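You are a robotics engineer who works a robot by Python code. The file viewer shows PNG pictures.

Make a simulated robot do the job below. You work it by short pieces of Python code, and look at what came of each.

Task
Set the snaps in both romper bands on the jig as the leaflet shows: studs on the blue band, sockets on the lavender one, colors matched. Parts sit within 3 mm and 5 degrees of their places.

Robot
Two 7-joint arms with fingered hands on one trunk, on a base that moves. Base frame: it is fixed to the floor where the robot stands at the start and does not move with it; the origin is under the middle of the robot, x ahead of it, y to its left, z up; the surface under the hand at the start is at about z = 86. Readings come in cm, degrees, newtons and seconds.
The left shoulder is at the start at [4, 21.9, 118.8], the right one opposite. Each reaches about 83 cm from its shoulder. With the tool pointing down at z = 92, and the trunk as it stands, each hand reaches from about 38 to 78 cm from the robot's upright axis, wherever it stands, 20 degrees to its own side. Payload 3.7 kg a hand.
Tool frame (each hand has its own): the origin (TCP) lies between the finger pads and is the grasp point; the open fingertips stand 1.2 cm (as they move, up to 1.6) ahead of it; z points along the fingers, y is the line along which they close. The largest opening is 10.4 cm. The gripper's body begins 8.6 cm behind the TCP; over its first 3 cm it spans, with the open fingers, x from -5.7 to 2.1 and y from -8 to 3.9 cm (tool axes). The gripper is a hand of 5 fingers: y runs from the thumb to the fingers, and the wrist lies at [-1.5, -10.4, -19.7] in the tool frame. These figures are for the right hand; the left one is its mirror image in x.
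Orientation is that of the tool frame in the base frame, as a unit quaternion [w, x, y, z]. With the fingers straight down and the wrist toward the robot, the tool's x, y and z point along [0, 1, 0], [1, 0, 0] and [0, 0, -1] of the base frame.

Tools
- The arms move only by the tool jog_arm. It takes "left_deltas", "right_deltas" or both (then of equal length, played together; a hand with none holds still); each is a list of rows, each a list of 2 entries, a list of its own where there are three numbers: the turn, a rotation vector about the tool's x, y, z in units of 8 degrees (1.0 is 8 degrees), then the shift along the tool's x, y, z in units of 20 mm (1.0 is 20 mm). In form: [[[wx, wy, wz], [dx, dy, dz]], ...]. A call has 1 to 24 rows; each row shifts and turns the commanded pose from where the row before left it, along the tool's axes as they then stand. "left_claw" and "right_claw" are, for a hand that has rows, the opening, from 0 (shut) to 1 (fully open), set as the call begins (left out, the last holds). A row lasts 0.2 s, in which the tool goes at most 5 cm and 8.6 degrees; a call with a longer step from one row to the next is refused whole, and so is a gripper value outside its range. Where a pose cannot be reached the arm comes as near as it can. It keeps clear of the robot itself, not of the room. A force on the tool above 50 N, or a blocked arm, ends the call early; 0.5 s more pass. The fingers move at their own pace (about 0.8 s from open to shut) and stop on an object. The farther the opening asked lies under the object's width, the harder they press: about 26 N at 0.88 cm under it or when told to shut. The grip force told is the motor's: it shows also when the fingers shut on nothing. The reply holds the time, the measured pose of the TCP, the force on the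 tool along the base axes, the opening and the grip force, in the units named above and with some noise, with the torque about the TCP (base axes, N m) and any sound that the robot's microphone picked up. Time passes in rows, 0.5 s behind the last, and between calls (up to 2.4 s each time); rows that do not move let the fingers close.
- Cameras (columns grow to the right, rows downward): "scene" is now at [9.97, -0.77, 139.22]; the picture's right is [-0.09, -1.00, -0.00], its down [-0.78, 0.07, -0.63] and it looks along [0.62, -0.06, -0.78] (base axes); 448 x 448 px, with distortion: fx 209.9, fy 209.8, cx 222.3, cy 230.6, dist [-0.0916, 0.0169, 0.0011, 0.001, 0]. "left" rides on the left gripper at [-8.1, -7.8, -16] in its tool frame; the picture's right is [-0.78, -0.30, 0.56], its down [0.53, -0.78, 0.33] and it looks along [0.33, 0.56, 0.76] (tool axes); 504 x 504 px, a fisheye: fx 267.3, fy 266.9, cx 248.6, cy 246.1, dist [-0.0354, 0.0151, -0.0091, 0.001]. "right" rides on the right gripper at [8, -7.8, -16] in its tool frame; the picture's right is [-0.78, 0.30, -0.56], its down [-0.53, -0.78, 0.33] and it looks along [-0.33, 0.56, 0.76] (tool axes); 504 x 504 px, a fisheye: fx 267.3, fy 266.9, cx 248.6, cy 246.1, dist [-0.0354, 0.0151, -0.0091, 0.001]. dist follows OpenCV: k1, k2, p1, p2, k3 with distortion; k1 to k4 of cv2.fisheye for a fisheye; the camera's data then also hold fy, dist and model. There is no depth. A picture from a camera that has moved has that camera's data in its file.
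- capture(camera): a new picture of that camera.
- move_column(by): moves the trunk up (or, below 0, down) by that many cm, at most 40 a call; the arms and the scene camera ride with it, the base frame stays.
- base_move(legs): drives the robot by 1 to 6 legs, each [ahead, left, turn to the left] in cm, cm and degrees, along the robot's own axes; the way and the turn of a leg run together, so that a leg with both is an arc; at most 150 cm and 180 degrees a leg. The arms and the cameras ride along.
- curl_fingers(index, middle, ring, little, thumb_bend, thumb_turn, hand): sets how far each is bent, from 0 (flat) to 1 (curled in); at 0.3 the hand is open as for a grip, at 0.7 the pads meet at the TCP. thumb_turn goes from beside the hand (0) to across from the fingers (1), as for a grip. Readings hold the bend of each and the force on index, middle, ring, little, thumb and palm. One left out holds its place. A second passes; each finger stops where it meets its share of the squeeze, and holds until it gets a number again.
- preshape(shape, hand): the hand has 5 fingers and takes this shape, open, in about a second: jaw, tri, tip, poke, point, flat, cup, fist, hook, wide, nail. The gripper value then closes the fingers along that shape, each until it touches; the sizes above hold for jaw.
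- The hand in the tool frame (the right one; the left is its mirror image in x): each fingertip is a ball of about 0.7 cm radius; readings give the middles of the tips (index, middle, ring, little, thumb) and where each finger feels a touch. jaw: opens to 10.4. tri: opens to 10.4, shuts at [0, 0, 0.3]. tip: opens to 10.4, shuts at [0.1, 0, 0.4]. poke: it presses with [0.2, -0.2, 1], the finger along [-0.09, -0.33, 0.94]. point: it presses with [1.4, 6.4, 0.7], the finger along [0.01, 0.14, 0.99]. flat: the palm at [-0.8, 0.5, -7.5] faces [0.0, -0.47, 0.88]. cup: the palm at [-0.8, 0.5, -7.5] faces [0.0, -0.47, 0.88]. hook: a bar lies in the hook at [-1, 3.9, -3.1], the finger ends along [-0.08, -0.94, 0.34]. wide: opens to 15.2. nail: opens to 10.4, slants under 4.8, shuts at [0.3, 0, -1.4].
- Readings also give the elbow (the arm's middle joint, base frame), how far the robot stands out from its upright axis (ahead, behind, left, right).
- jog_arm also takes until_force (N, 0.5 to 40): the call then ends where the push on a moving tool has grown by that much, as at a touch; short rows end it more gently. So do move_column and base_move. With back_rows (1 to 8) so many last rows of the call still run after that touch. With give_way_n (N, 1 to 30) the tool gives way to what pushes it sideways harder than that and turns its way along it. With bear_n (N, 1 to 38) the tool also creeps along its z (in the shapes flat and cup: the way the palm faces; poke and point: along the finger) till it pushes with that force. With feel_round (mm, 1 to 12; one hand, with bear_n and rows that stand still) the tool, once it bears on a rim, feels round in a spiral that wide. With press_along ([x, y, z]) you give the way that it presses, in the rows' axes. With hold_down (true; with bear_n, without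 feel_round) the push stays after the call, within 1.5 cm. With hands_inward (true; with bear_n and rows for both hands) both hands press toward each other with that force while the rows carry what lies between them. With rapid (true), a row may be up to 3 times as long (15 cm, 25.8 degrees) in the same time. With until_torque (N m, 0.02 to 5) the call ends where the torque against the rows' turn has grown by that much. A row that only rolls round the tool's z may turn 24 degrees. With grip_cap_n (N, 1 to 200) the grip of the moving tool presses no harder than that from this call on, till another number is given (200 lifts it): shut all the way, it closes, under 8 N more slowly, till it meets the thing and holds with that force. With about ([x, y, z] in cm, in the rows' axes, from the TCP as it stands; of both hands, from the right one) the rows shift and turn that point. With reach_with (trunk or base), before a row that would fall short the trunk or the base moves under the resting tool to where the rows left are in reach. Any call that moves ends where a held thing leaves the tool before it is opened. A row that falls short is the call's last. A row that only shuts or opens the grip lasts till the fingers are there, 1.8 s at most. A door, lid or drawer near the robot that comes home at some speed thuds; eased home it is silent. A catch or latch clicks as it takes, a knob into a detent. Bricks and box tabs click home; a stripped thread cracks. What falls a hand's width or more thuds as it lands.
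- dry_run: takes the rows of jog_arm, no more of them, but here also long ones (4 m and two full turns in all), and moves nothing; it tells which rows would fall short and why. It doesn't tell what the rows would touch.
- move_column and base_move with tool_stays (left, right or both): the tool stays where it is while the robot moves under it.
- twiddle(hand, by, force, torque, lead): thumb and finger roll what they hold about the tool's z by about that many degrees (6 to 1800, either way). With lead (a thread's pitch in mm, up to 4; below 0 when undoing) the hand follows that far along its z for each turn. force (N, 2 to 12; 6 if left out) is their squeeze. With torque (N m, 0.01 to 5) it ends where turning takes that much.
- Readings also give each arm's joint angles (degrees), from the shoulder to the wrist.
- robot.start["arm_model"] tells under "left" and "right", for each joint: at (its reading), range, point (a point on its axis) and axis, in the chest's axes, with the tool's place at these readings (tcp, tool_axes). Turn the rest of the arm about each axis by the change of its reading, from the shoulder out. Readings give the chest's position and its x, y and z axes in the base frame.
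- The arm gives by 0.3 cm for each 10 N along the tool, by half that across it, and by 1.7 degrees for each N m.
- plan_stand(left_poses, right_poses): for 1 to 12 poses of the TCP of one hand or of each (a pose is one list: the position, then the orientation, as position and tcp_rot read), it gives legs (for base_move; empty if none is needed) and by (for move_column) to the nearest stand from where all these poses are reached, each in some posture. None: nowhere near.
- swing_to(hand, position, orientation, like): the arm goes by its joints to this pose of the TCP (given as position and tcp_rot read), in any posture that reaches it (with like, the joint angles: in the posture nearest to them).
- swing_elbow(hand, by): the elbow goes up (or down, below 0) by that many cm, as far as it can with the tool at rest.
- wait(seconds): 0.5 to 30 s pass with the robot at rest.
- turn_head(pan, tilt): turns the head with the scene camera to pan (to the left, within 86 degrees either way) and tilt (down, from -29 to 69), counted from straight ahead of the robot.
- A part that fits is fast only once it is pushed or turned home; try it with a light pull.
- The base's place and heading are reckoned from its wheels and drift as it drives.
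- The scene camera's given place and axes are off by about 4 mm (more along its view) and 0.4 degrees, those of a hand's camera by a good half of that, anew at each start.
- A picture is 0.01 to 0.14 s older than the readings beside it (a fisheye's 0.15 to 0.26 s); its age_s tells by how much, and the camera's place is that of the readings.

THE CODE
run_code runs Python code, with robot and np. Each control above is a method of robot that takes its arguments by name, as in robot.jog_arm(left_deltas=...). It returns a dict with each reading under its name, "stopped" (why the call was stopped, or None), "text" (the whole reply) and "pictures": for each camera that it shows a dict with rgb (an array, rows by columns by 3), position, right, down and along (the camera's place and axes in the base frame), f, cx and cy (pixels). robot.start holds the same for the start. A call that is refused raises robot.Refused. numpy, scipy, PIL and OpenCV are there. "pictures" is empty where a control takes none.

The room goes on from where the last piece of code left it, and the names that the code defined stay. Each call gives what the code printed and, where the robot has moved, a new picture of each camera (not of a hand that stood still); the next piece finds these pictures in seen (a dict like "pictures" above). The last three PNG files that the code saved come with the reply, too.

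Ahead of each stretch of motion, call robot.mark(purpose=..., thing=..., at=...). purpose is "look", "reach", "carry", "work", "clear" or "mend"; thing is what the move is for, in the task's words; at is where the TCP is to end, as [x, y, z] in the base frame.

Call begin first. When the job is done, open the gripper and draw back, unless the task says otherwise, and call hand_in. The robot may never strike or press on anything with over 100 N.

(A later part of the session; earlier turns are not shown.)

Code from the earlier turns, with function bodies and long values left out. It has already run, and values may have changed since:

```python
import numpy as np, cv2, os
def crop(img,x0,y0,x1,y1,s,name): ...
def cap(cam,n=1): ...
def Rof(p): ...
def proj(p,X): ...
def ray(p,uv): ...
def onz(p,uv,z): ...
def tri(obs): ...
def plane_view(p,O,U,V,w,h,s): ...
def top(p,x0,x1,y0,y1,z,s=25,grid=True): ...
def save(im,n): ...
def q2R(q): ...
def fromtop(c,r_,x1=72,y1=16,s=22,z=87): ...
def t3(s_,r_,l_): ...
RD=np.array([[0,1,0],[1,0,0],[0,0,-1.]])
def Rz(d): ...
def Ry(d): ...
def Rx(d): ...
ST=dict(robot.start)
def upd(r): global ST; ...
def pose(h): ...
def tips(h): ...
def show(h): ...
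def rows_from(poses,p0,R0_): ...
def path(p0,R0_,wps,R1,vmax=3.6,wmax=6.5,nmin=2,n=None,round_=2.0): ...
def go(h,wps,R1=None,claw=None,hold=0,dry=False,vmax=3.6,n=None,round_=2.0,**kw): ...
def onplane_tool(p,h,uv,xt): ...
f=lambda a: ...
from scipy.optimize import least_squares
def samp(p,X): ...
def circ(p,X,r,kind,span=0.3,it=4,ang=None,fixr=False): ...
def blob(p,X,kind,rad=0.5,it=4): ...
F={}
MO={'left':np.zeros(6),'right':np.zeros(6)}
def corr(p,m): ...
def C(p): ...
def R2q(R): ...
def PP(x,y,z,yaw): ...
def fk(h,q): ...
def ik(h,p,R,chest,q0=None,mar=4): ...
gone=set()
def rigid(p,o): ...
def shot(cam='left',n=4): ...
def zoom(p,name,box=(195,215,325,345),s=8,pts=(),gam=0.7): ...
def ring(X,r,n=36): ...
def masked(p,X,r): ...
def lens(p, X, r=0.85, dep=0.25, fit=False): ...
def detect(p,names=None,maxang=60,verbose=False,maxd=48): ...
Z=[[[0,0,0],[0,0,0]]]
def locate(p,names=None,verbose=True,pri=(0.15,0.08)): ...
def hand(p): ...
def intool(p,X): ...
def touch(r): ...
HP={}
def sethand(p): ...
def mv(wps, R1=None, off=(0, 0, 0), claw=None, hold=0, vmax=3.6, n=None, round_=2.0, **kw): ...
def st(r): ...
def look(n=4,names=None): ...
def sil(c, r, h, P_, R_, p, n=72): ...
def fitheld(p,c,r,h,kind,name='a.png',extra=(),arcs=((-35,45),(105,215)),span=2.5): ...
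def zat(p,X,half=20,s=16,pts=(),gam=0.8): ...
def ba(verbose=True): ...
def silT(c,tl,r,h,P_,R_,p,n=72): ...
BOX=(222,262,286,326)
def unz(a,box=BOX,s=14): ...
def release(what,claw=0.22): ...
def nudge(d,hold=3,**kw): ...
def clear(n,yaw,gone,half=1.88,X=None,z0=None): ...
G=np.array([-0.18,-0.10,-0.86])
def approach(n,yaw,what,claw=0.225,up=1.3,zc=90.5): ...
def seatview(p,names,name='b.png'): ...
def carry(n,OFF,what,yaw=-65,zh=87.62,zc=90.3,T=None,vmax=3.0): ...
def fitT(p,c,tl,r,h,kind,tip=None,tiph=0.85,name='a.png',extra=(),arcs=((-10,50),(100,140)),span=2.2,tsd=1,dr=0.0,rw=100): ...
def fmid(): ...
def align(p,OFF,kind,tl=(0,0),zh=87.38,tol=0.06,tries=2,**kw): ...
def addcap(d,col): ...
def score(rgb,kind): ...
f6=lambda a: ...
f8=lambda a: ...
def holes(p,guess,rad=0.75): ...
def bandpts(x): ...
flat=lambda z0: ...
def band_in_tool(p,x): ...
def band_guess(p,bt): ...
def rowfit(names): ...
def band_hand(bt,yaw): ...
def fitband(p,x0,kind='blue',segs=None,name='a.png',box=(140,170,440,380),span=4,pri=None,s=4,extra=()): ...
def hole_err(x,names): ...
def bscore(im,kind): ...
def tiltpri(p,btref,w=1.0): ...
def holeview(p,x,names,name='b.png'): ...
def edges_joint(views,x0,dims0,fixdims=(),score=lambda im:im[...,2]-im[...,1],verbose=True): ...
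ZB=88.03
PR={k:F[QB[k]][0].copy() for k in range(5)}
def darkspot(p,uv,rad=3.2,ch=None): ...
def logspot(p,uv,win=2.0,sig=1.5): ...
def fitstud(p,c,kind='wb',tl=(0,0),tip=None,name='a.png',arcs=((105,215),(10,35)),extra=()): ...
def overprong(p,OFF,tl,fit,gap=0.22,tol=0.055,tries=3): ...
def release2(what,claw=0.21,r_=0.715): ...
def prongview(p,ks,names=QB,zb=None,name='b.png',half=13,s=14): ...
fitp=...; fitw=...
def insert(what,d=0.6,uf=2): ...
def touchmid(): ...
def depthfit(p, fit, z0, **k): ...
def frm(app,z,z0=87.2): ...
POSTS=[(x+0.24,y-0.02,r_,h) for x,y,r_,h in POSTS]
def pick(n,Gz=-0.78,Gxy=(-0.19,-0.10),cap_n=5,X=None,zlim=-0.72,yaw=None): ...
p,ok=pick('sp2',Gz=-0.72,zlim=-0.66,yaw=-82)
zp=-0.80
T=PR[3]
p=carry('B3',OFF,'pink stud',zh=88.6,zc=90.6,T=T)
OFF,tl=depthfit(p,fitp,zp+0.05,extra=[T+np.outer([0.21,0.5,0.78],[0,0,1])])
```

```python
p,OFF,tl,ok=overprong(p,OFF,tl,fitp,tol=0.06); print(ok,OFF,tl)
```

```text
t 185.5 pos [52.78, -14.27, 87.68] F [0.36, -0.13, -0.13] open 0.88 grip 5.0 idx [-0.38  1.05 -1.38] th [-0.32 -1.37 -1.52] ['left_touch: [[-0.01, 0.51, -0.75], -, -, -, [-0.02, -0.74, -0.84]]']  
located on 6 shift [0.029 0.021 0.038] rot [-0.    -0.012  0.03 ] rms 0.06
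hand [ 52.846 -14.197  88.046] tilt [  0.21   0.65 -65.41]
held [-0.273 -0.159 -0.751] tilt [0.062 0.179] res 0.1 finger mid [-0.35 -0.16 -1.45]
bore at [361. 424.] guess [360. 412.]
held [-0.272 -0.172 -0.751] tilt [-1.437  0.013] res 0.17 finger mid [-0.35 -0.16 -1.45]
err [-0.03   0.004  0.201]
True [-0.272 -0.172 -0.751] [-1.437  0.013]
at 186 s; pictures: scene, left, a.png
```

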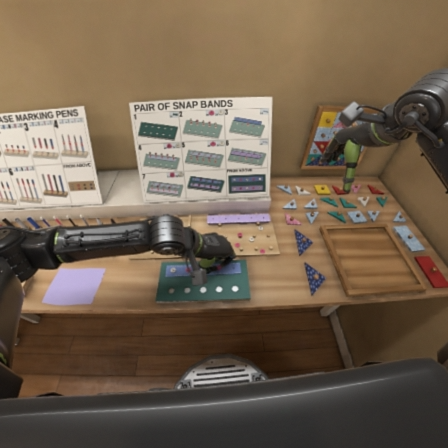

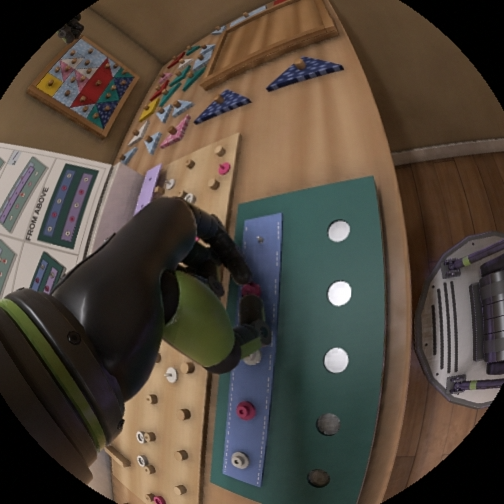

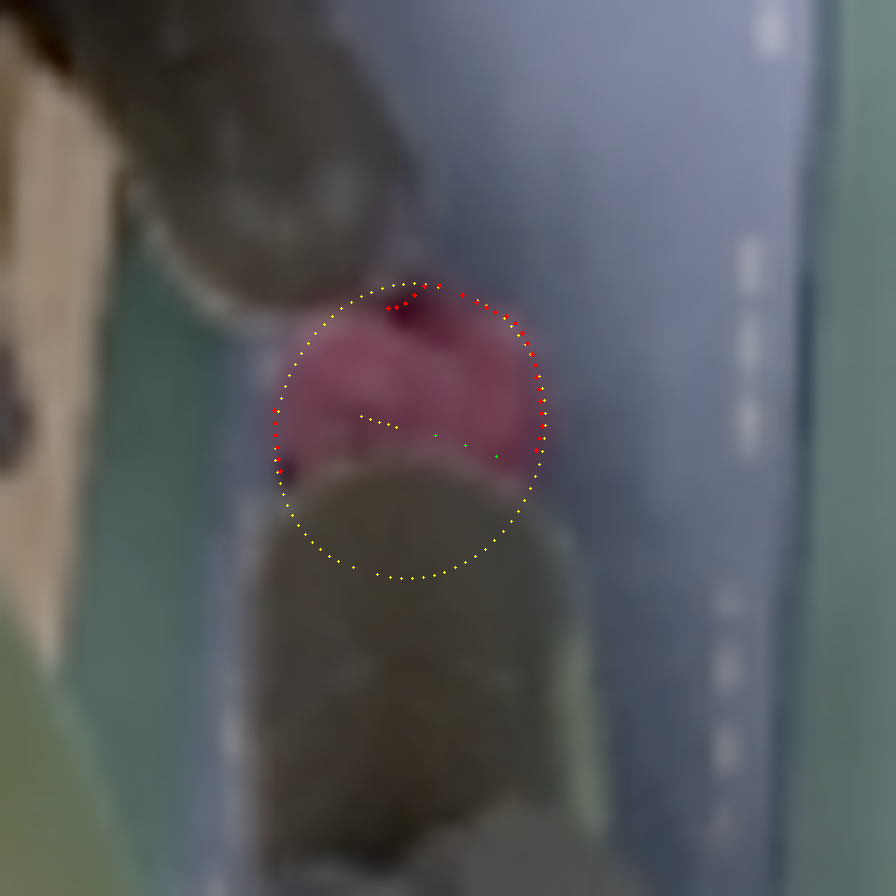

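```python
sn=insert('pink stud',0.6); print(sn)
if sn: p=release2('pink stud')
pc=C(p); X=F['sw3'][0]
save(zat(p,X,half=24,s=18),'b.png')
```

```text
t 187.1 pos [52.82, -14.37, 87.22] F [-0.2, -0.2, 2.6] open 0.57 grip 5.7 idx [-0.4   0.87 -1.45] th [-0.33 -1.09 -1.61] ['left_touch: [[-0.12, 0.3, -0.79], -, -, -, [-0.18, -0.74, -1.19]]', 'heard: snap'] STOP stopped in row 5 (left hand): the force on the tool changed by as much as was asked; the commanded pose now lies on the row's line, as far along as the tool got
True
t 188.7 pos [52.82, -14.36, 87.21] F [0.26, 0.2, 1.52] open 2.37 grip 0.1 idx [-0.33  1.9  -1.41] th [-0.22 -1.94 -1.51] ['left_touch: [[-0.67, 1.44, -0.73], -, -, -, -]']  
located on 6 shift [0.068 0.082 0.03 ] rot [ 0.013  0.054 -0.015] rms 0.04
hand [ 52.812 -14.22   87.532] tilt [  0.27   0.7  -65.43]
at 189 s; pictures: scene, left, a.png, b.png
```

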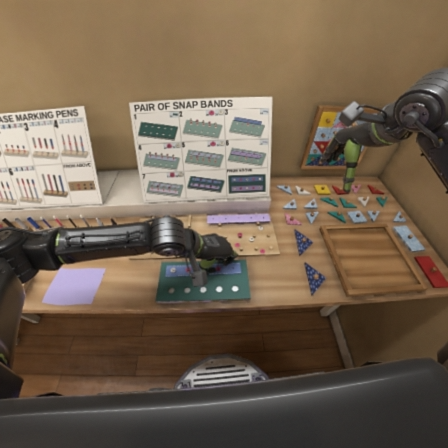

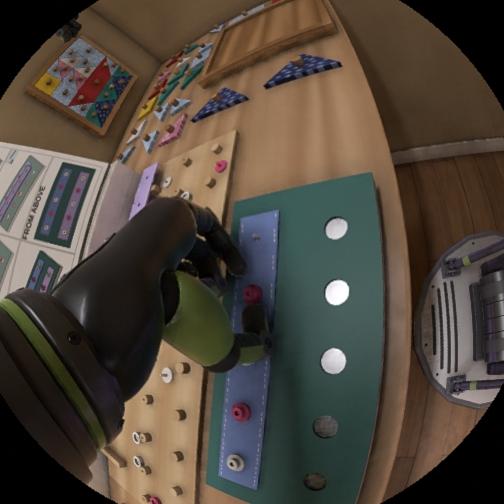

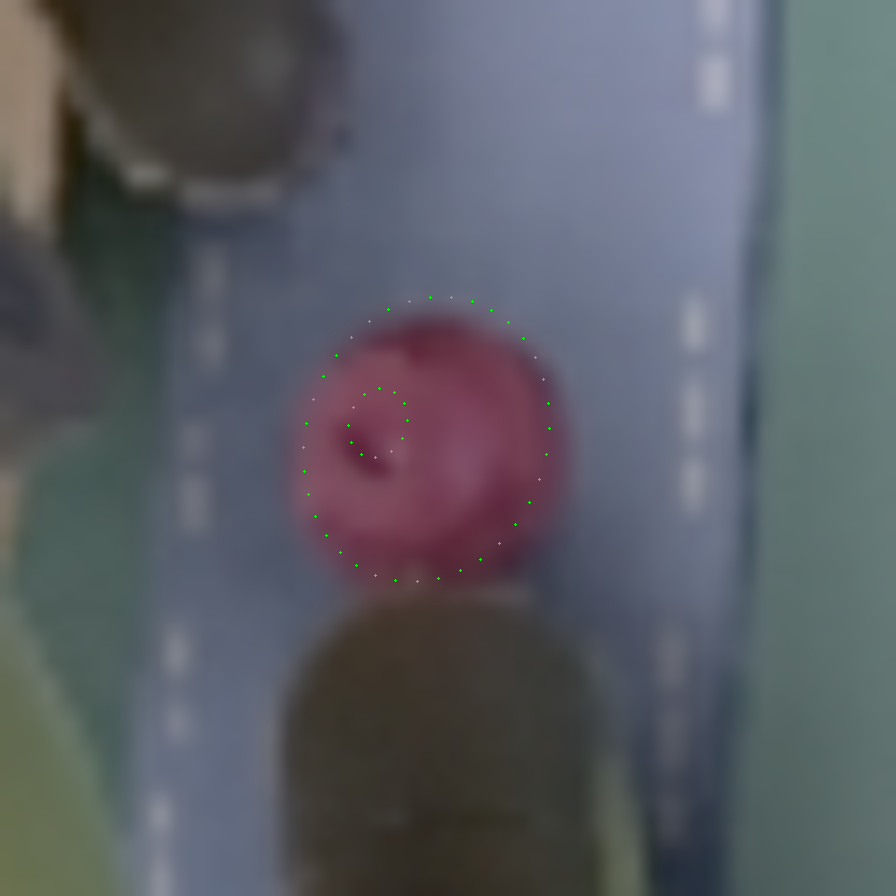

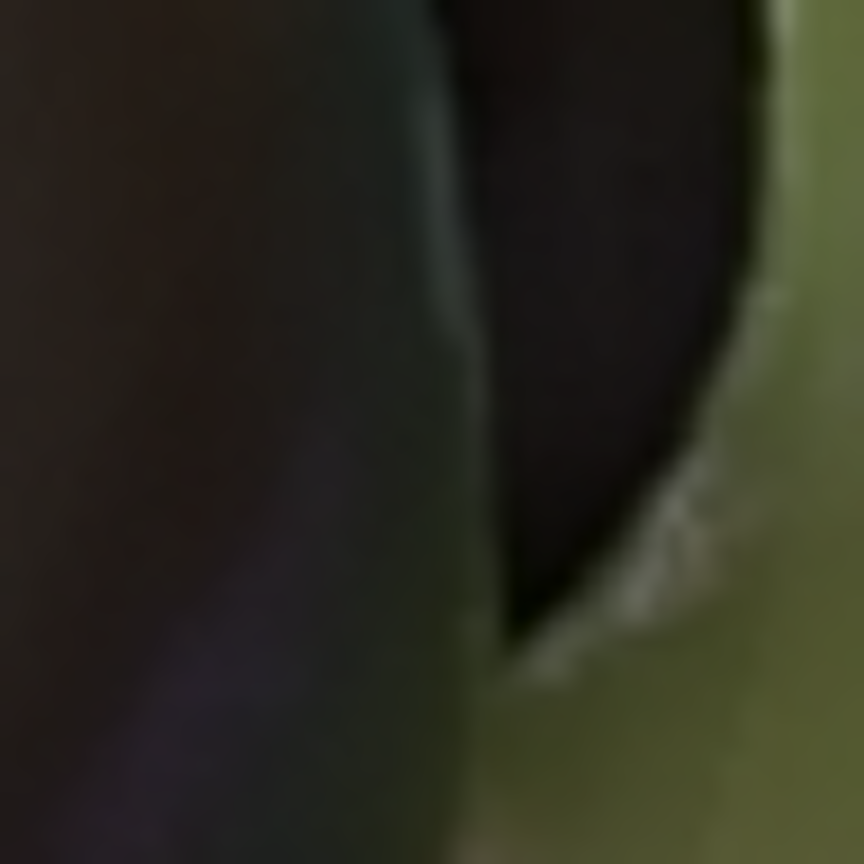

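```python
X=F['sw3'][0]
cands=[]
for k,v in list(globals().items()):
    if isinstance(v,dict) and 'f32' in v and v.get('cam')=='left' and k not in('p','pc','_'):
        try:
            pc=C(v); d=X-pc['position']; L=np.linalg.norm(d); ang=np.degrees(np.arccos(d@pc['along']/L))
            if ang<62 and not masked(pc,X,1.0): cands.append((k,L,ang,np.round(-d/L,2)))
        except Exception as e: print(k,e)
cands.sort(key=lambda c:c[1])
for c in cands: print(c)
ims=[]
for k,L,ang,d in cands[:12]:
    im=zat(globals()[k],X,half=16,s=9,gam=0.8).copy(); cv2.putText(im,k,(4,16),0,0.5,(255,255,0),1); ims.append(im)
while len(ims)%4: ims.append(ims[0]*0)
save(np.vstack([np.hstack(ims[i:i+4]) for i in range(0,len(ims),4)]),'a.png')
```

```text
('L13', np.float64(16.517128804568884), np.float64(48.561145283375), array([-0.19, -0.18,  0.97]))
('L22', np.float64(17.83382271692599), np.float64(13.748686460341617), array([-0.07,  0.45,  0.89]))
('L16', np.float64(18.62252874239289), np.float64(49.92129811614265), array([-0.1 ,  0.39,  0.91]))
('L15', np.float64(19.83848965545226), np.float64(50.94819285585043), array([-0.04,  0.36,  0.93]))
('Lcp2', np.float64(21.68530279832465), np.float64(6.329348383613328), array([-0.08,  0.68,  0.73]))
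('L14', np.float64(22.972454663491277), np.float64(24.217625909968937), array([-0.41,  0.07,  0.91]))
('L17', np.float64(24.45439269372159), np.float64(12.714062937710759), array([-0.64, -0.18,  0.74]))
('L1', np.float64(29.168476357860307), np.float64(51.14505055934083), array([-0.34,  0.5 ,  0.8 ]))
('L2', np.float64(29.231189528657712), np.float64(50.90246893883498), array([-0.34,  0.5 ,  0.8 ]))
('L6', np.float64(30.456963905322738), np.float64(23.380031318687628), array([-0.29,  0.83,  0.47]))
('L5', np.float64(30.494847460808575), np.float64(23.444510744504022), array([-0.29,  0.84,  0.47]))
('L4', np.float64(30.508913461278702), np.float64(22.97110631786813), array([-0.28,  0.83,  0.48]))
('L7', np.float64(31.718827266719845), np.float64(19.799567554586268), array([-0.27,  0.8 ,  0.53]))
('L3', np.float64(32.01715332385097), np.float64(19.807858897281378), array([-0.28,  0.8 ,  0.53]))
('L0', np.float64(54.3677886901935), np.float64(46.40742687186382), array([-0.36,  0.43,  0.83]))
at 189 s; pictures: a.png
```

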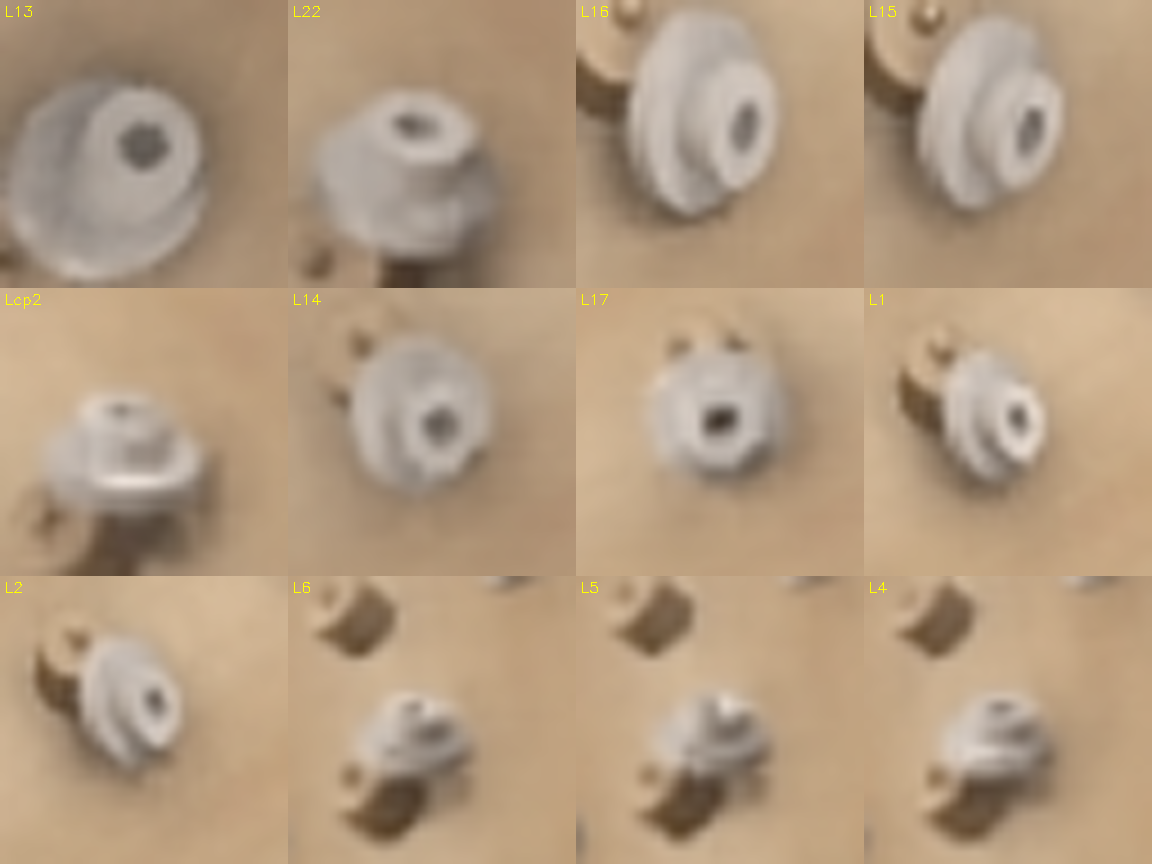

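```python
from scipy.spatial import ConvexHull
def frame(ax):
    ax=ax/np.linalg.norm(ax); u=np.cross([0,1,0],ax); u/=np.linalg.norm(u); return u,np.cross(ax,u),ax
def cyl(c,ax,r,z0,z1,n=40):
    u,v,w=frame(ax); t=np.linspace(0,2*np.pi,n,endpoint=False); rr=r*(np.outer(np.cos(t),u)+np.outer(np.sin(t),v))
    return np.r_[c+rr+z0*w,c+rr+z1*w]
def sdist(uv,pts):
    h=ConvexHull(uv); return (pts@h.equations[:,:2].T+h.equations[:,2]).max(1)
names=['L13','L22','L16','L15','Lcp2','L14','L17','L1']
bores={'L13':(143,146),'L22':(413-288,126),'L16':(745-576,127),'L15':(1031-864,129),'Lcp2':(121,411-288),'L14':(440-288,424-288),'L17':(718-576,419-288),'L1':(1018-864,417-288)}
D={}
for k in names:
    v=globals()[k]; pc=C(v); u=np.round(proj(pc,X)[0]).astype(int)
    sub=v['f32'][u[1]-16:u[1]+16,u[0]-16:u[0]+16]; w=(sub[...,2]+5)/(sub[...,0]+5)
    lo=np.median(w); hi=np.percentile(w,96) if np.mean(w>lo+0.1)>0.06 else np.percentile(w,99)
    gy,gx=np.mgrid[u[1]-16:u[1]+16,u[0]-16:u[0]+16]
    D[k]=(pc,np.c_[gx.ravel(),gy.ravel()],np.clip((w.ravel()-lo)/(hi-lo),0,1),(np.array(bores[k])+0.5)/9-0.5+u-16)
def res(x):
    c=x[:3]; ax=np.array([x[3],x[4],1]); ax/=np.linalg.norm(ax); o=[]
    for i,k in enumerate(names):
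        pc,pts,w,b=D[k]; sh=x[7+2*i:9+2*i]
        d=np.minimum(sdist(proj(pc,cyl(c,ax,0.715,-0.1,0.1))+sh,pts),sdist(proj(pc,cyl(c,ax,x[5],0,x[6]))+sh,pts))
        o+=[(1/(1+np.exp(d/0.45))-w),3*(proj(pc,c+ax*x[6])[0]+sh-b),sh*1.5]
    return np.concatenate(o)
f=least_squares(res,np.r_[X,-0.65,0,0.42,0.41,np.zeros(16)],loss='soft_l1',f_scale=0.3,x_scale=0.1)
c=f.x[:3]; ax=np.array([f.x[3],f.x[4],1]); ax/=np.linalg.norm(ax); print(f.x,ax,np.degrees(np.arccos(ax[2])),np.degrees(np.arctan2(ax[1],ax[0])))
print('lowest',cyl(c,ax,0.715,-0.1,0.1)[:,2].min())
ims=[zat(globals()[k],X,half=16,s=9,gam=0.8,pts=[cyl(c,ax,0.715,-0.1,0.1),cyl(c,ax,f.x[5],f.x[6],f.x[6]),ring([64.0,-12.75,87.84],0.5,16)]) for k in names]
save(np.vstack([np.hstack(ims[i:i+4]) for i in range(0,len(ims),4)]),'a.png'); SW3=(c.copy(),ax.copy())
```

```text
[ 63.333 -12.799  87.559  -1.151  -0.215   0.429   0.518   0.228   0.072  -0.108   0.033  -0.021   0.179  -0.004  -0.028  -0.346  -0.119   0.057   0.034  -0.021  -0.116
   0.058   0.004] [-0.748 -0.14   0.649] 49.51284958620471 -169.41850307987198
lowest 86.9502090896643
at 189 s; pictures: a.png
```

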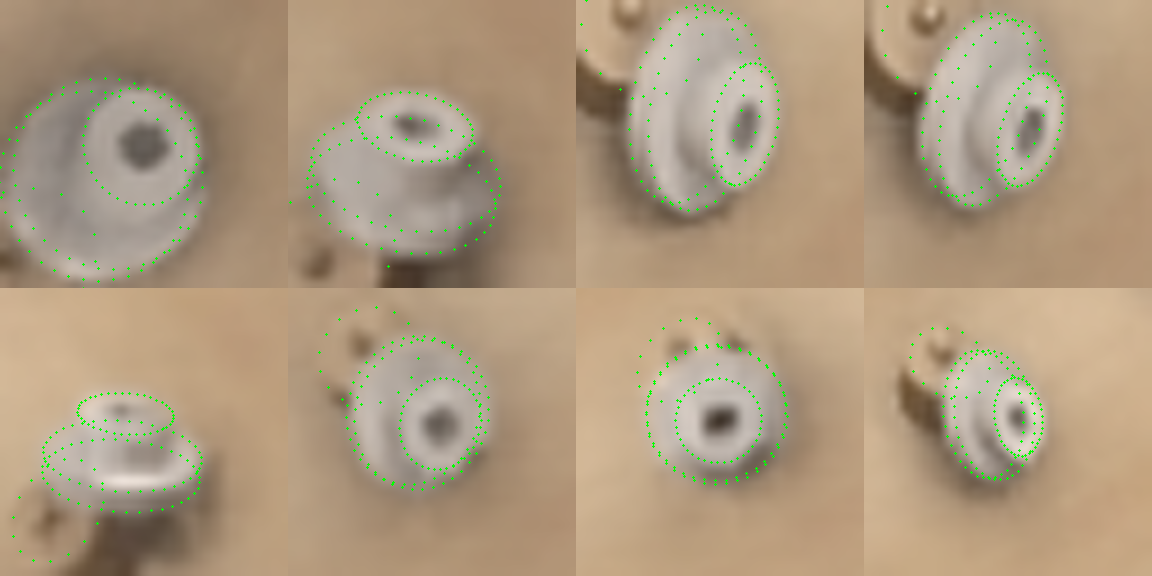

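```python
def res2(x,con):
    c=x[:3]; ax=np.array([x[3],x[4],1]); ax/=np.linalg.norm(ax); o=[]
    for i,k in enumerate(names):
        pc,pts,w,b=D[k]; sh=x[9+2*i:11+2*i]
        d=np.minimum(sdist(proj(pc,cyl(c,ax,x[7],-x[8]/2,x[8]/2))+sh,pts),sdist(proj(pc,cyl(c,ax,x[5],0,x[6]))+sh,pts))
        o+=[(1/(1+np.exp(d/0.45))-w),3*(proj(pc,c+ax*x[6])[0]+sh-b),sh*1.0]
    o.append([con*(cyl(c,ax,x[7],-x[8]/2,x[8]/2)[:,2].min()-87.09)])
    return np.concatenate(o)
for con in (0,300):
    f=least_squares(res2,np.r_[SW3[0],-1.1,-0.2,0.42,0.5,0.7,0.2,np.zeros(16)],loss='soft_l1',f_scale=0.3,x_scale=0.1,args=(con,))
    c=f.x[:3]; ax=np.array([f.x[3],f.x[4],1]); ax/=np.linalg.norm(ax); print(f.x[:9],np.round(f.x[9:],2),ax,np.degrees(np.arccos(ax[2])),np.degrees(np.arctan2(ax[1],ax[0])),f.cost,cyl(c,ax,f.x[7],-f.x[8]/2,f.x[8]/2)[:,2].min())
print(G)
print(ST.keys()); print(ST['left_joints'] if 'left_joints' in ST else '')
```

```text
[ 63.327 -12.794  87.577  -1.134  -0.21    0.426   0.519   0.695   0.233] [ 0.14  0.   -0.09  0.11 -0.08  0.21 -0.05 -0.04 -0.3  -0.04  0.1   0.05  0.11 -0.09  0.05  0.06] [-0.743 -0.137  0.655] 49.08142829107697 -169.53739293605605 16.59580854041967 86.9761132058116
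[ 63.309 -12.76   87.684  -1.125  -0.204   0.422   0.517   0.692   0.225] [-0.3  -0.66  0.    0.37 -0.22  0.26 -0.2  -0.12  0.05  0.41  0.56  0.12  0.93  0.1   0.05  0.4 ] [-0.741 -0.134  0.658] 48.82472725373668 -169.72492473055158 17.232312000078995 87.08989797150915
[-0.18 -0.1  -0.86]
dict_keys(['stopped', 'text', 't', 'left_position', 'left_tcp_rot', 'left_wrist_force', 'left_moment', 'left_opening', 'left_finger_force', 'left_shape', 'left_bend', 'left_finger forces', 'left_fingertips', 'left_joint angles', 'left_elbow', 'right_position', 'right_tcp_rot', 'right_wrist_force', 'right_moment', 'right_opening', 'right_finger_force', 'right_shape', 'right_bend', 'right_finger forces', 'right_fingertips', 'right_joint angles', 'right_elbow', 'trunk travel left (down, up)', 'robot x, y, heading', 'stands out', 'chest position', 'chest axes', 'head pan, tilt', 'pictures', 'arm_model', "left joints allow a turn about the tool's z of", 'left_mean force', 'right_mean force', 'left_touch', 'stopped in row 4 (left hand)', 'stopped in row 5 (left hand)', 'stopped in row 7 (left hand)', 'heard', 'stopped in row 6 (left hand)'])
at 189 s; pictures: none, as the robot has not moved
```

```python
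cS=np.array([63.32,-12.78,87.63]); axS=np.array([-0.742,-0.136,0.656])
def Rtilt(th,yaw=-79.6):
    yt=Rz(yaw)@[1,0,0]; h=np.cross([0,0,1],yt); zt=np.sin(np.radians(th))*h+np.array([0,0,-np.cos(np.radians(th))])
    return np.c_[np.cross(yt,zt),yt,zt]
R1=Rtilt(42); print(R1, Rtilt(0)-Rz(-79.6)@RD)
GS=np.array([-0.28,-0.08,-0.84])
p0,R0_=HP['p'],HP['R']; s=p0+R0_@GS; hov=cS-R1[:,2]*1.7
ps=[(p0+[0,0,0.5],R0_),(p0+[0,0,1.3],R0_)]+[(a-A@GS,A) for a,A in path(s+[0,0,1.3],R0_,[[s[0]+0.5,s[1],90.8],hov-R1[:,2]*2.0,hov],R1,round_=1.2)]
rows=rows_from(ps,p0,R0_); print(len(rows))
print(robot.dry_run(left_deltas=rows+[[[0,0,0],[0,0,0.85]]])['text'])
for a,A in ps: print(np.round(a+A@GS,1),np.round(a+A@[-8.1,-7.8,-16],1),np.round(a+A@[-1.2,-4.8,-1.3],1))
print(ST['left_joint angles'])
```

```text
[[ 0.731  0.181  0.658]
 [ 0.134 -0.984  0.121]
 [ 0.669  0.    -0.743]] [[ 0.  0.  0.]
 [ 0.  0.  0.]
 [ 0.  0. -0.]]
12
every row is in reach
left fingertips at the last pose, as now bent (base frame): [[63.3, -14.9, 87.7], [61.5, -12.9, 91.0], [62.1, -12.4, 92.7], [62.5, -12.3, 93.9], [62.6, -11.1, 87.8]]
[ 52.5 -14.3  88.9] [ 42.3 -10.7 104.1] [ 49.7 -10.4  89.4]
[ 52.5 -14.3  89.7] [ 42.3 -10.7 104.9] [ 49.7 -10.4  90.2]
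[ 52.7 -14.3  89.9] [ 42.2 -10.7 105. ] [ 49.9 -10.4  90.4]
[ 53.2 -14.2  90.6] [ 41.9 -10.7 105.1] [ 50.4 -10.3  91. ]
[ 54.5 -14.1  90.7] [ 42.1 -10.5 104.3] [ 51.9 -10.   91. ]
[ 56.  -13.9  90.6] [ 42.4 -10.3 103.1] [53.4 -9.8 90.8]
[ 57.4 -13.7  90.6] [ 42.9 -10.  101.8] [55.  -9.5 90.6]
[ 58.8 -13.5  90.5] [ 43.4  -9.6 100.4] [56.6 -9.2 90.4]
[ 60.3 -13.3  90.4] [44.1 -9.2 98.9] [58.1 -9.  90.2]
[ 61.4 -13.1  89.7] [44.7 -8.7 96.9] [59.5 -8.7 89.5]
[ 62.  -13.   89.1] [45.  -8.4 95.4] [60.2 -8.6 88.8]
[ 62.2 -13.   88.9] [45.1 -8.3 94.9] [60.4 -8.5 88.6]
[72.4, 31.4, -93.2, 114.7, 56.8, -51.1, 24.8]
at 189 s; pictures: scene
```

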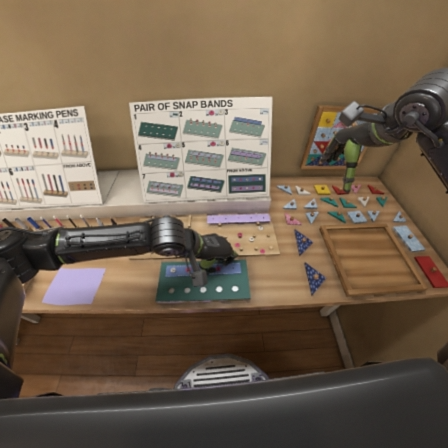

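```python
robot.mark(purpose='reach',thing='white stud',at=[float(v) for v in cS-R1@GS])
r=upd(robot.jog_arm(left_deltas=rows+Z*3,left_claw=0.205)); HP['p'],HP['R']=ps[-1]; st(r)
p=shot(n=8); L25=p
print(detect(C(p),verbose=True))
print(hand(p))
save(zat(p,cS,half=40,s=11,pts=[cyl(cS,axS,0.7,-0.1,0.1),cyl(cS,axS,0.42,0.5,0.5)]),'a.png')
```

```text
t 191.7 pos [62.97, -12.98, 88.14] F [0.08, -0.04, 0.08] open 2.17 grip 0.0 idx [-0.35  1.86 -1.3 ] th [-0.16 -1.81 -1.47] []  
F3 [-0.05  0.03  0.  ] 0.77 0.005 True
F4 [-0.04  0.1   0.  ] 0.76 0.004 True
{'F3': array([405.282,  78.928]), 'F4': array([341.707,  25.085])}
(array([ 62.74 , -12.934,  88.171]), array([[ 0.729,  0.18 ,  0.661],
       [ 0.135, -0.984,  0.12 ],
       [ 0.671,  0.002, -0.741]]))
at 192 s; pictures: scene, left, a.png
```

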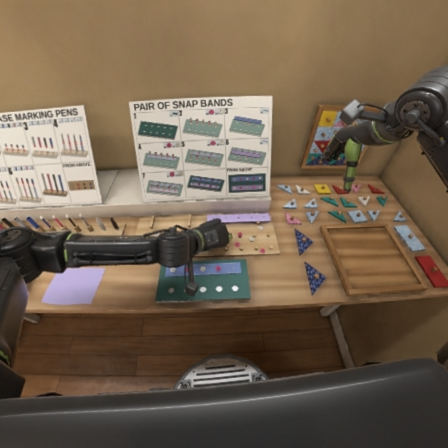

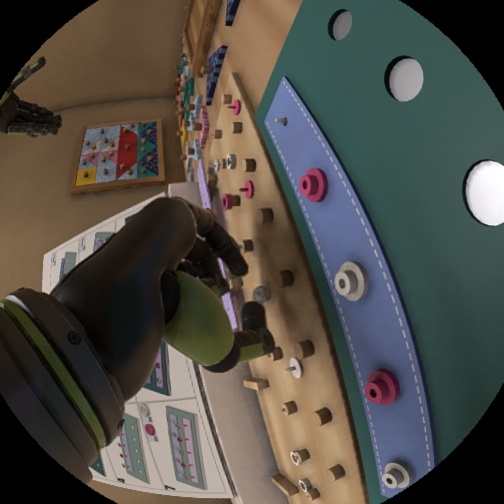

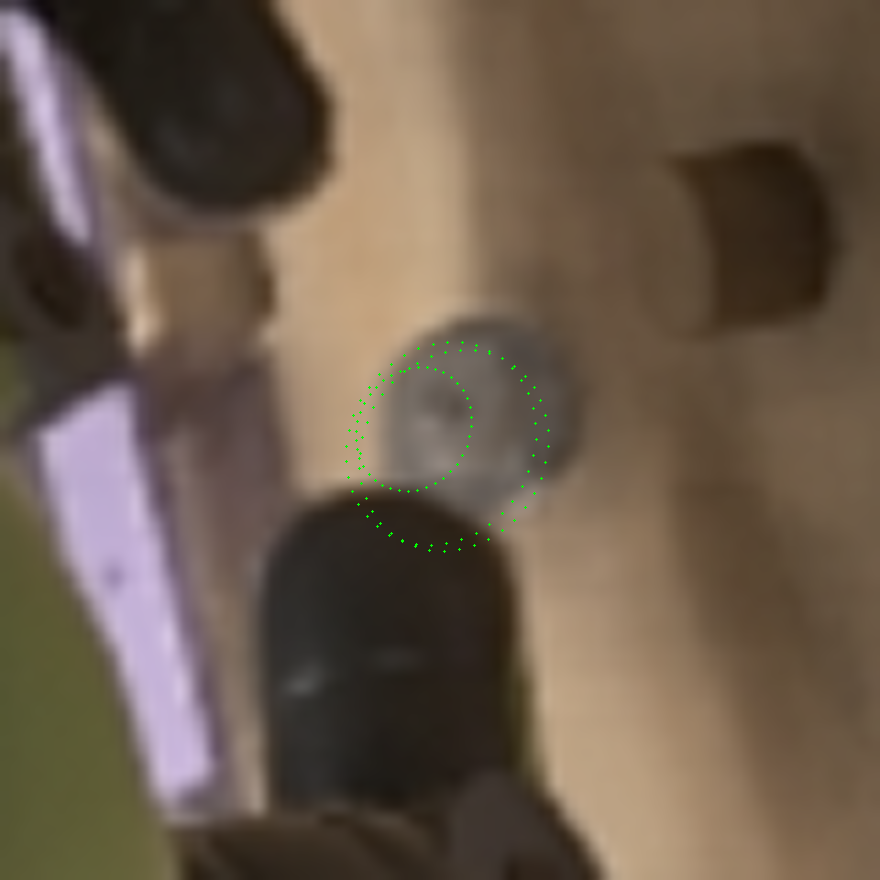

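```python
def chan(im,kind):
    return (im[...,0]-im[...,1])/(im[...,0]+im[...,1]+20) if kind=='pink' else (im[...,2]+5)/(im[...,0]+5)
def silfit(p,parts,kind,X,half=None,exclude=None,verbose=True):
    pc=C(p); uvs=[proj(pc,q) for q in parts]; al=np.vstack(uvs); lo_=np.floor(al.min(0)-5).astype(int).clip(0,503); hi_=np.ceil(al.max(0)+6).astype(int).clip(0,504)
    gy,gx=np.mgrid[lo_[1]:hi_[1],lo_[0]:hi_[0]]; pts=np.c_[gx.ravel(),gy.ravel()].astype(float); w=chan(p['f32'],kind)[gy,gx].ravel()
    keep=p['f32'][gy,gx].mean(-1).ravel()>(exclude or 0)
    pts,w=pts[keep],w[keep]
    H=[ConvexHull(u).equations for u in uvs]
    def md(sh): return np.min([((pts-sh)@h[:,:2].T+h[:,2]).max(1) for h in H],0)
    best=None
    for s0 in [(0,0),(2,-2),(-2,2),(2,2),(-2,-2)]:
        d=md(np.array(s0)); a0,b0=np.median(w[d>1.5]),np.median(w[d<-0.5])
        def rs(x):
            d=md(x[:2])+x[4]; return np.r_[((x[2]+(x[3]-x[2])/(1+np.exp(np.clip(d/0.5,-30,30))))-w)/abs(b0-a0),x[4]*3]
        f=least_squares(rs,np.r_[s0,a0,b0,0],loss='soft_l1',f_scale=0.2)
        sc=np.mean((f.fun*abs(b0-a0))**2)
        if best is None or sc<best[0]: best=(sc,f.x)
    return proj(pc,X)[0]+best[1][:2],best[1]
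up_=np.array([0,0,1.])
def studm(c,ax=up_): return [cyl(c,ax,0.7,-0.11,0.11),cyl(c,ax,0.425,0,0.515)]
def capm(c,ax=up_): return [cyl(c,ax,0.75,-0.11,0.11),cyl(c,ax,0.13,0,0.85)]
def locate2(p,items,names=None,pri=(0.2,0.1)):
    p['dp']=np.zeros(6); m=MO[p['cam']]
    for it in range(2):
        o=detect(C(p),names); X=[F[n][0] for n in o]; U_=[o[n] for n in o]; sd=[0.2]*len(o); ns=list(o)
        for n,c,parts,kind,s_,ex in items:
            u,x=silfit(p,parts,kind,c,exclude=ex); X.append(c); U_.append(u); sd.append(s_); ns.append(n)
        X=np.array(X); U_=np.array(U_); sd=np.array(sd)
        def rs(d):
            e=((proj(corr(p,m+d),X)-U_)/sd[:,None]).ravel()
            return np.r_[np.sign(e)*np.sqrt(4*np.log1p(e*e/4)),d[:3]/pri[0],d[3:]/pri[1]]
        f=least_squares(rs,p['dp'],x_scale=0.1); p['dp']=f.x
    print('shift',f.x[:3]@Rof(p),'rot',f.x[3:]); print({n:np.round(e,2).tolist() for n,e in zip(ns,U_-proj(C(p),X))})
    sethand(p); print('hand',HP['p']); return dict(zip(ns,U_))
SB=[np.r_[PR[k][:2],ZB+0.11] for k in range(5)]
items=[('B%d'%k,SB[k],studm(SB[k]),'pink' if k%2 else 'w',0.5,None) for k in (1,2,3)]+[(n,F[n][0],capm(F[n][0]),F[n][1],0.3,None) for n in('cw3','cp3','cp4')]+[('sw3',cS,studm(cS,axS),'w',1.0,45)]
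U=locate2(p,items)
print('stud in tool',intool(p,cS))
ims=[zat(p,c,half=24,s=6,pts=parts) for n,c,parts,*_ in items]+[zat(p,F['F3'][0],half=24,s=6,pts=[ring(F['F3'][0]+[0,0,0.125],0.8)])]
save(np.vstack([np.hstack(ims[i:i+4]) for i in range(0,len(ims),4)]),'a.png')
```

```text
shift [0.012 0.071 0.135] rot [-0.067 -0.078  0.077]
{'F3': [-0.03, -0.04], 'F4': [-0.13, 0.09], 'B1': [0.65, 0.32], 'B2': [-0.11, 0.64], 'B3': [0.65, 0.25], 'cw3': [0.01, -0.17], 'cp3': [0.01, -0.51], 'cp4': [0.09, -0.13], 'sw3': [0.48, -0.31]}
hand [ 62.767 -12.849  88.338]
stud in tool [-0.065  0.031  0.899]
at 192 s; pictures: a.png
```

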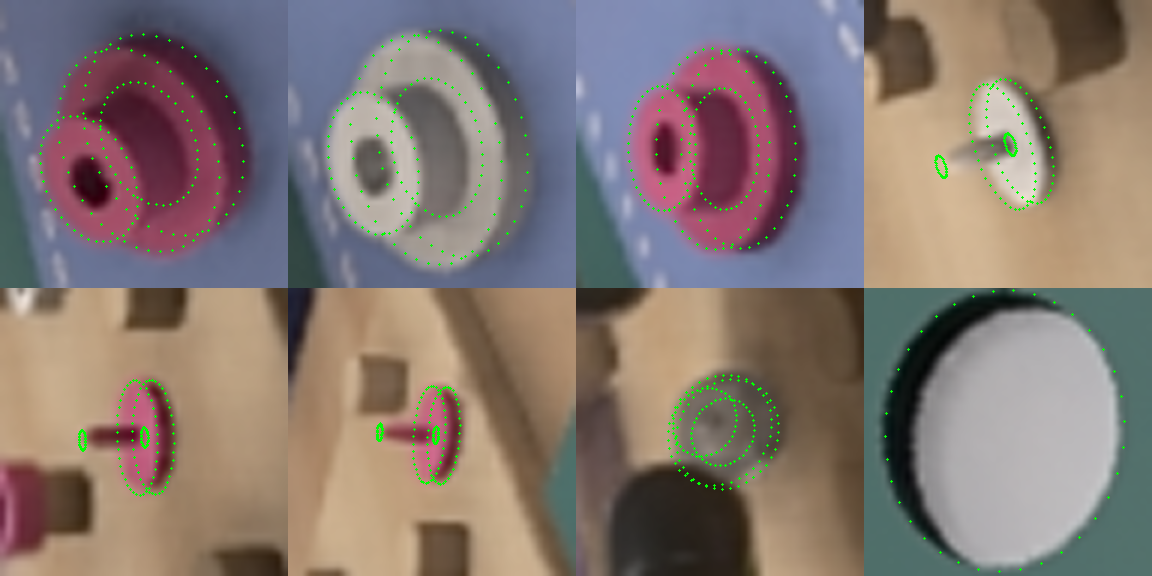

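```python
cS=np.array([63.32,-12.80,87.60]); GS=np.array([-0.28,-0.10,-0.83])
e=intool(p,cS)-GS; print(e)
rows=[[[0,0,0],[float(v) for v in d/2]] for d in (np.array([e[0]*0.6,e[1]*0.6,e[2]*0.3]),np.array([e[0]*0.4,e[1]*0.4,e[2]*0.35]),np.array([0,0,e[2]*0.23]),np.array([0,0,e[2]*0.12]))]
r=upd(robot.jog_arm(left_deltas=rows+Z*3,until_force=1.5)); st(r)
p=shot(n=8); L26=p
items=[('B%d'%k,SB[k],studm(SB[k]),'pink' if k%2 else 'w',0.5,None) for k in (1,2,3)]+[(n,F[n][0],capm(F[n][0]),F[n][1],0.3,None) for n in('cp3','cp4')]
U=locate2(p,items); print('stud in tool',intool(p,cS))
zoom(p,'a.png',box=(215,245,305,345),s=9,pts=studm(cS,axS),gam=0.55)
```

```text
[0.192 0.151 1.749]
t 193.3 pos [64.3, -12.9, 87.06] F [-0.16, 0.03, 0.48] open 2.17 grip 0.1 idx [-0.26  1.76 -1.32] th [-0.16 -1.81 -1.47] []  
shift [ 0.039  0.095 -0.014] rot [-0.02  -0.054 -0.043]
{'B1': [0.29, 0.1], 'B2': [-0.73, 0.09], 'B3': [0.02, -0.01], 'cp3': [0.08, -0.22], 'cp4': [0.13, 0.09]}
hand [ 64.119 -12.813  87.218]
stud in tool [-0.323 -0.157 -0.81 ]
at 193 s; pictures: scene, left, a.png
```

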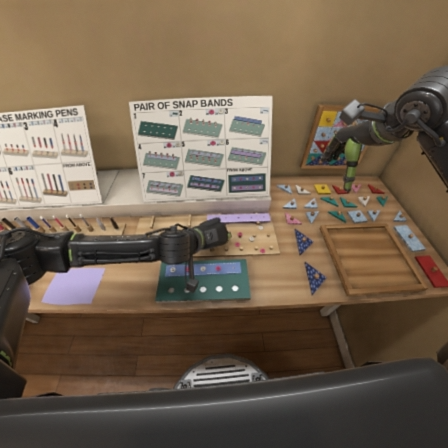

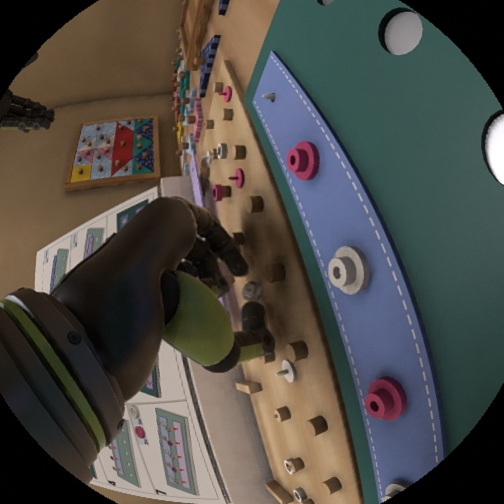

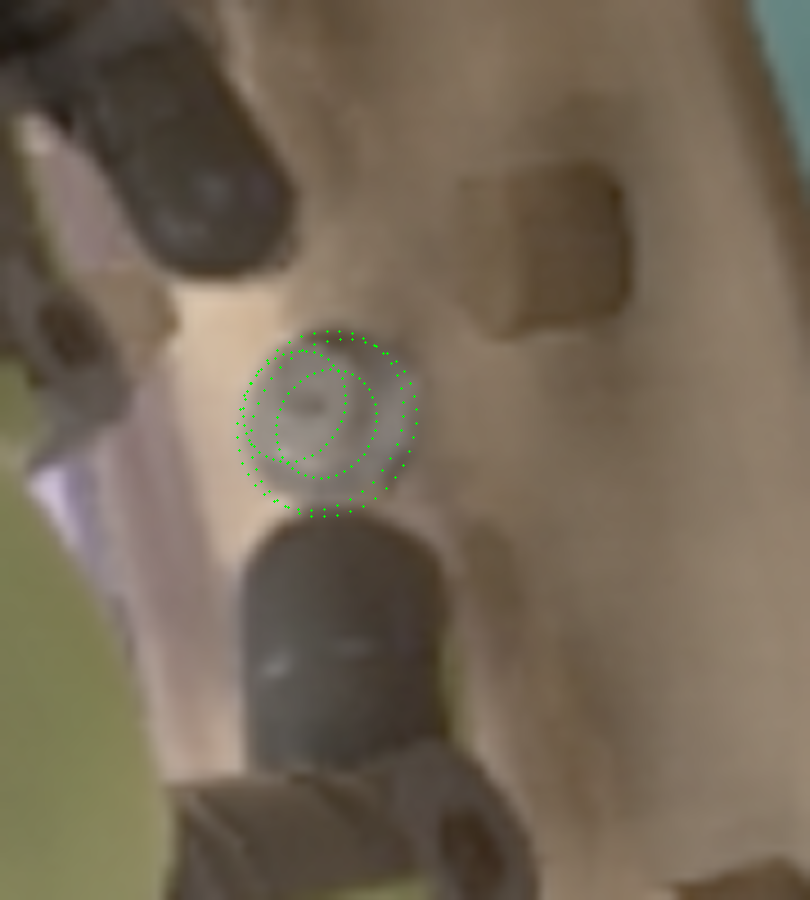

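```python
r=upd(robot.jog_arm(left_deltas=Z*5,left_claw=0.0,grip_cap_n=5)); st(r)
if r['left_finger_force']<3.7:
    r=upd(robot.jog_arm(left_deltas=Z*3)); st(r)
p=shot(n=8); L27=p
U=locate2(p,items); print('stud was in tool',intool(p,cS))
zoom(p,'a.png',box=BOX,s=14,pts=studm(cS,axS),gam=0.55)
```

```text
t 195.2 pos [64.3, -12.9, 87.06] F [-0.05, 0.23, 0.48] open 0.66 grip 4.7 idx [-0.4   0.82 -1.41] th [-0.17 -1.32 -1.51] ['left_touch: [[-0.27, 0.48, -1.25], -, -, -, [-0.29, -0.84, -0.97]]']  
shift [ 0.048  0.097 -0.018] rot [-0.018 -0.053 -0.044]
{'B1': [0.27, 0.12], 'B2': [-0.75, 0.09], 'B3': [0.06, -0.03], 'cp3': [0.07, -0.27], 'cp4': [0.12, 0.13]}
hand [ 64.12  -12.81   87.208]
stud was in tool [-0.318 -0.155 -0.817]
at 195 s; pictures: scene, left, a.png
```

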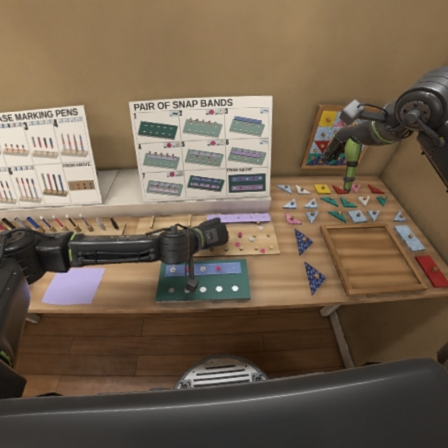

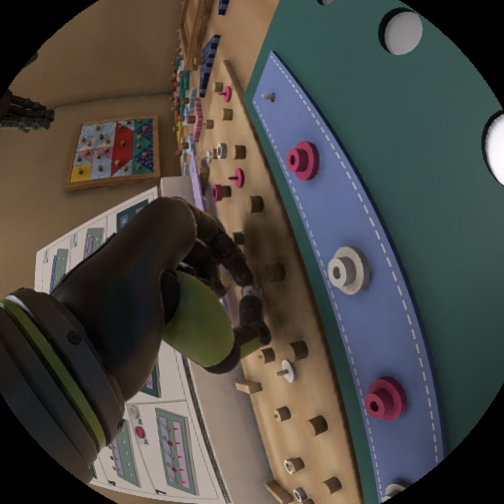

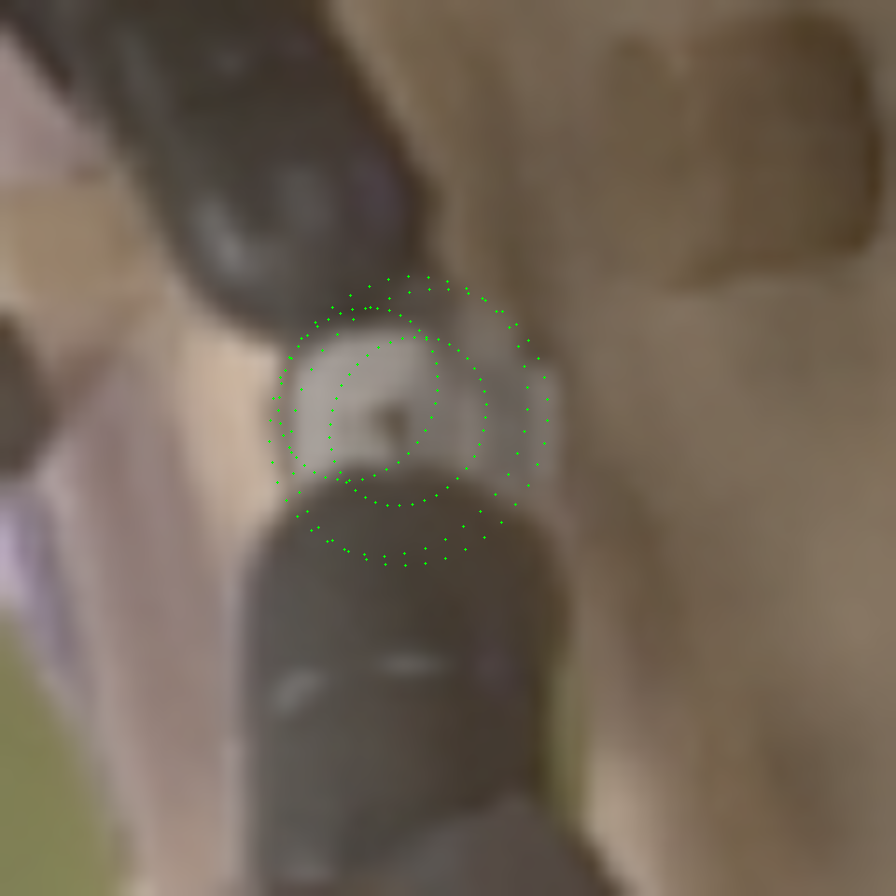

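```python
gone.add('sw3'); T=PR[4]; OFF=np.array([-0.33,-0.25,-0.85])
p=carry('B4',OFF,'white stud',zh=88.55,zc=90.6,T=T,vmax=2.6); L28=p
zoom(p,'b.png',box=BOX,s=14,gam=0.55)
OFF,tl=fitw(p,OFF,extra=[T+np.outer([0.21,0.5,0.78],[0,0,1])]); print(OFF,tl,'err',intool(p,T+[0,0,0.78])-OFF)
```

```text
t 198.5 pos [52.83, -18.52, 88.44] F [0.03, 0.41, -0.08] open 0.7 grip 5.5 idx [-0.33  1.02 -1.37] th [-0.37 -1.38 -1.48] ['left_touch: [[-0.33, 0.43, -1.19], -, -, -, [-0.22, -0.82, -0.91]]']  
located on 3 shift [ 0.075  0.082 -0.068] rot [0.016 0.024 0.017] rms 0.03
hand [ 52.91  -18.309  88.727] tilt [ -0.02   0.15 -65.22]
target in tool [-0.557 -0.27   0.91 ]
held [-0.375 -0.103 -0.85 ] tilt [-0.222  5.417] res 0.27 finger mid [-0.35  -0.18  -1.425]
bore at [359. 405.] guess [361. 388.]
held [-0.37 -0.09 -0.85] tilt [-16.447   6.183] res 0.15 finger mid [-0.35  -0.18  -1.425]
[-0.37 -0.09 -0.85] [-16.447   6.183] err [-0.188 -0.182  0.98 ]
at 199 s; pictures: scene, left, b.png, a.png
```

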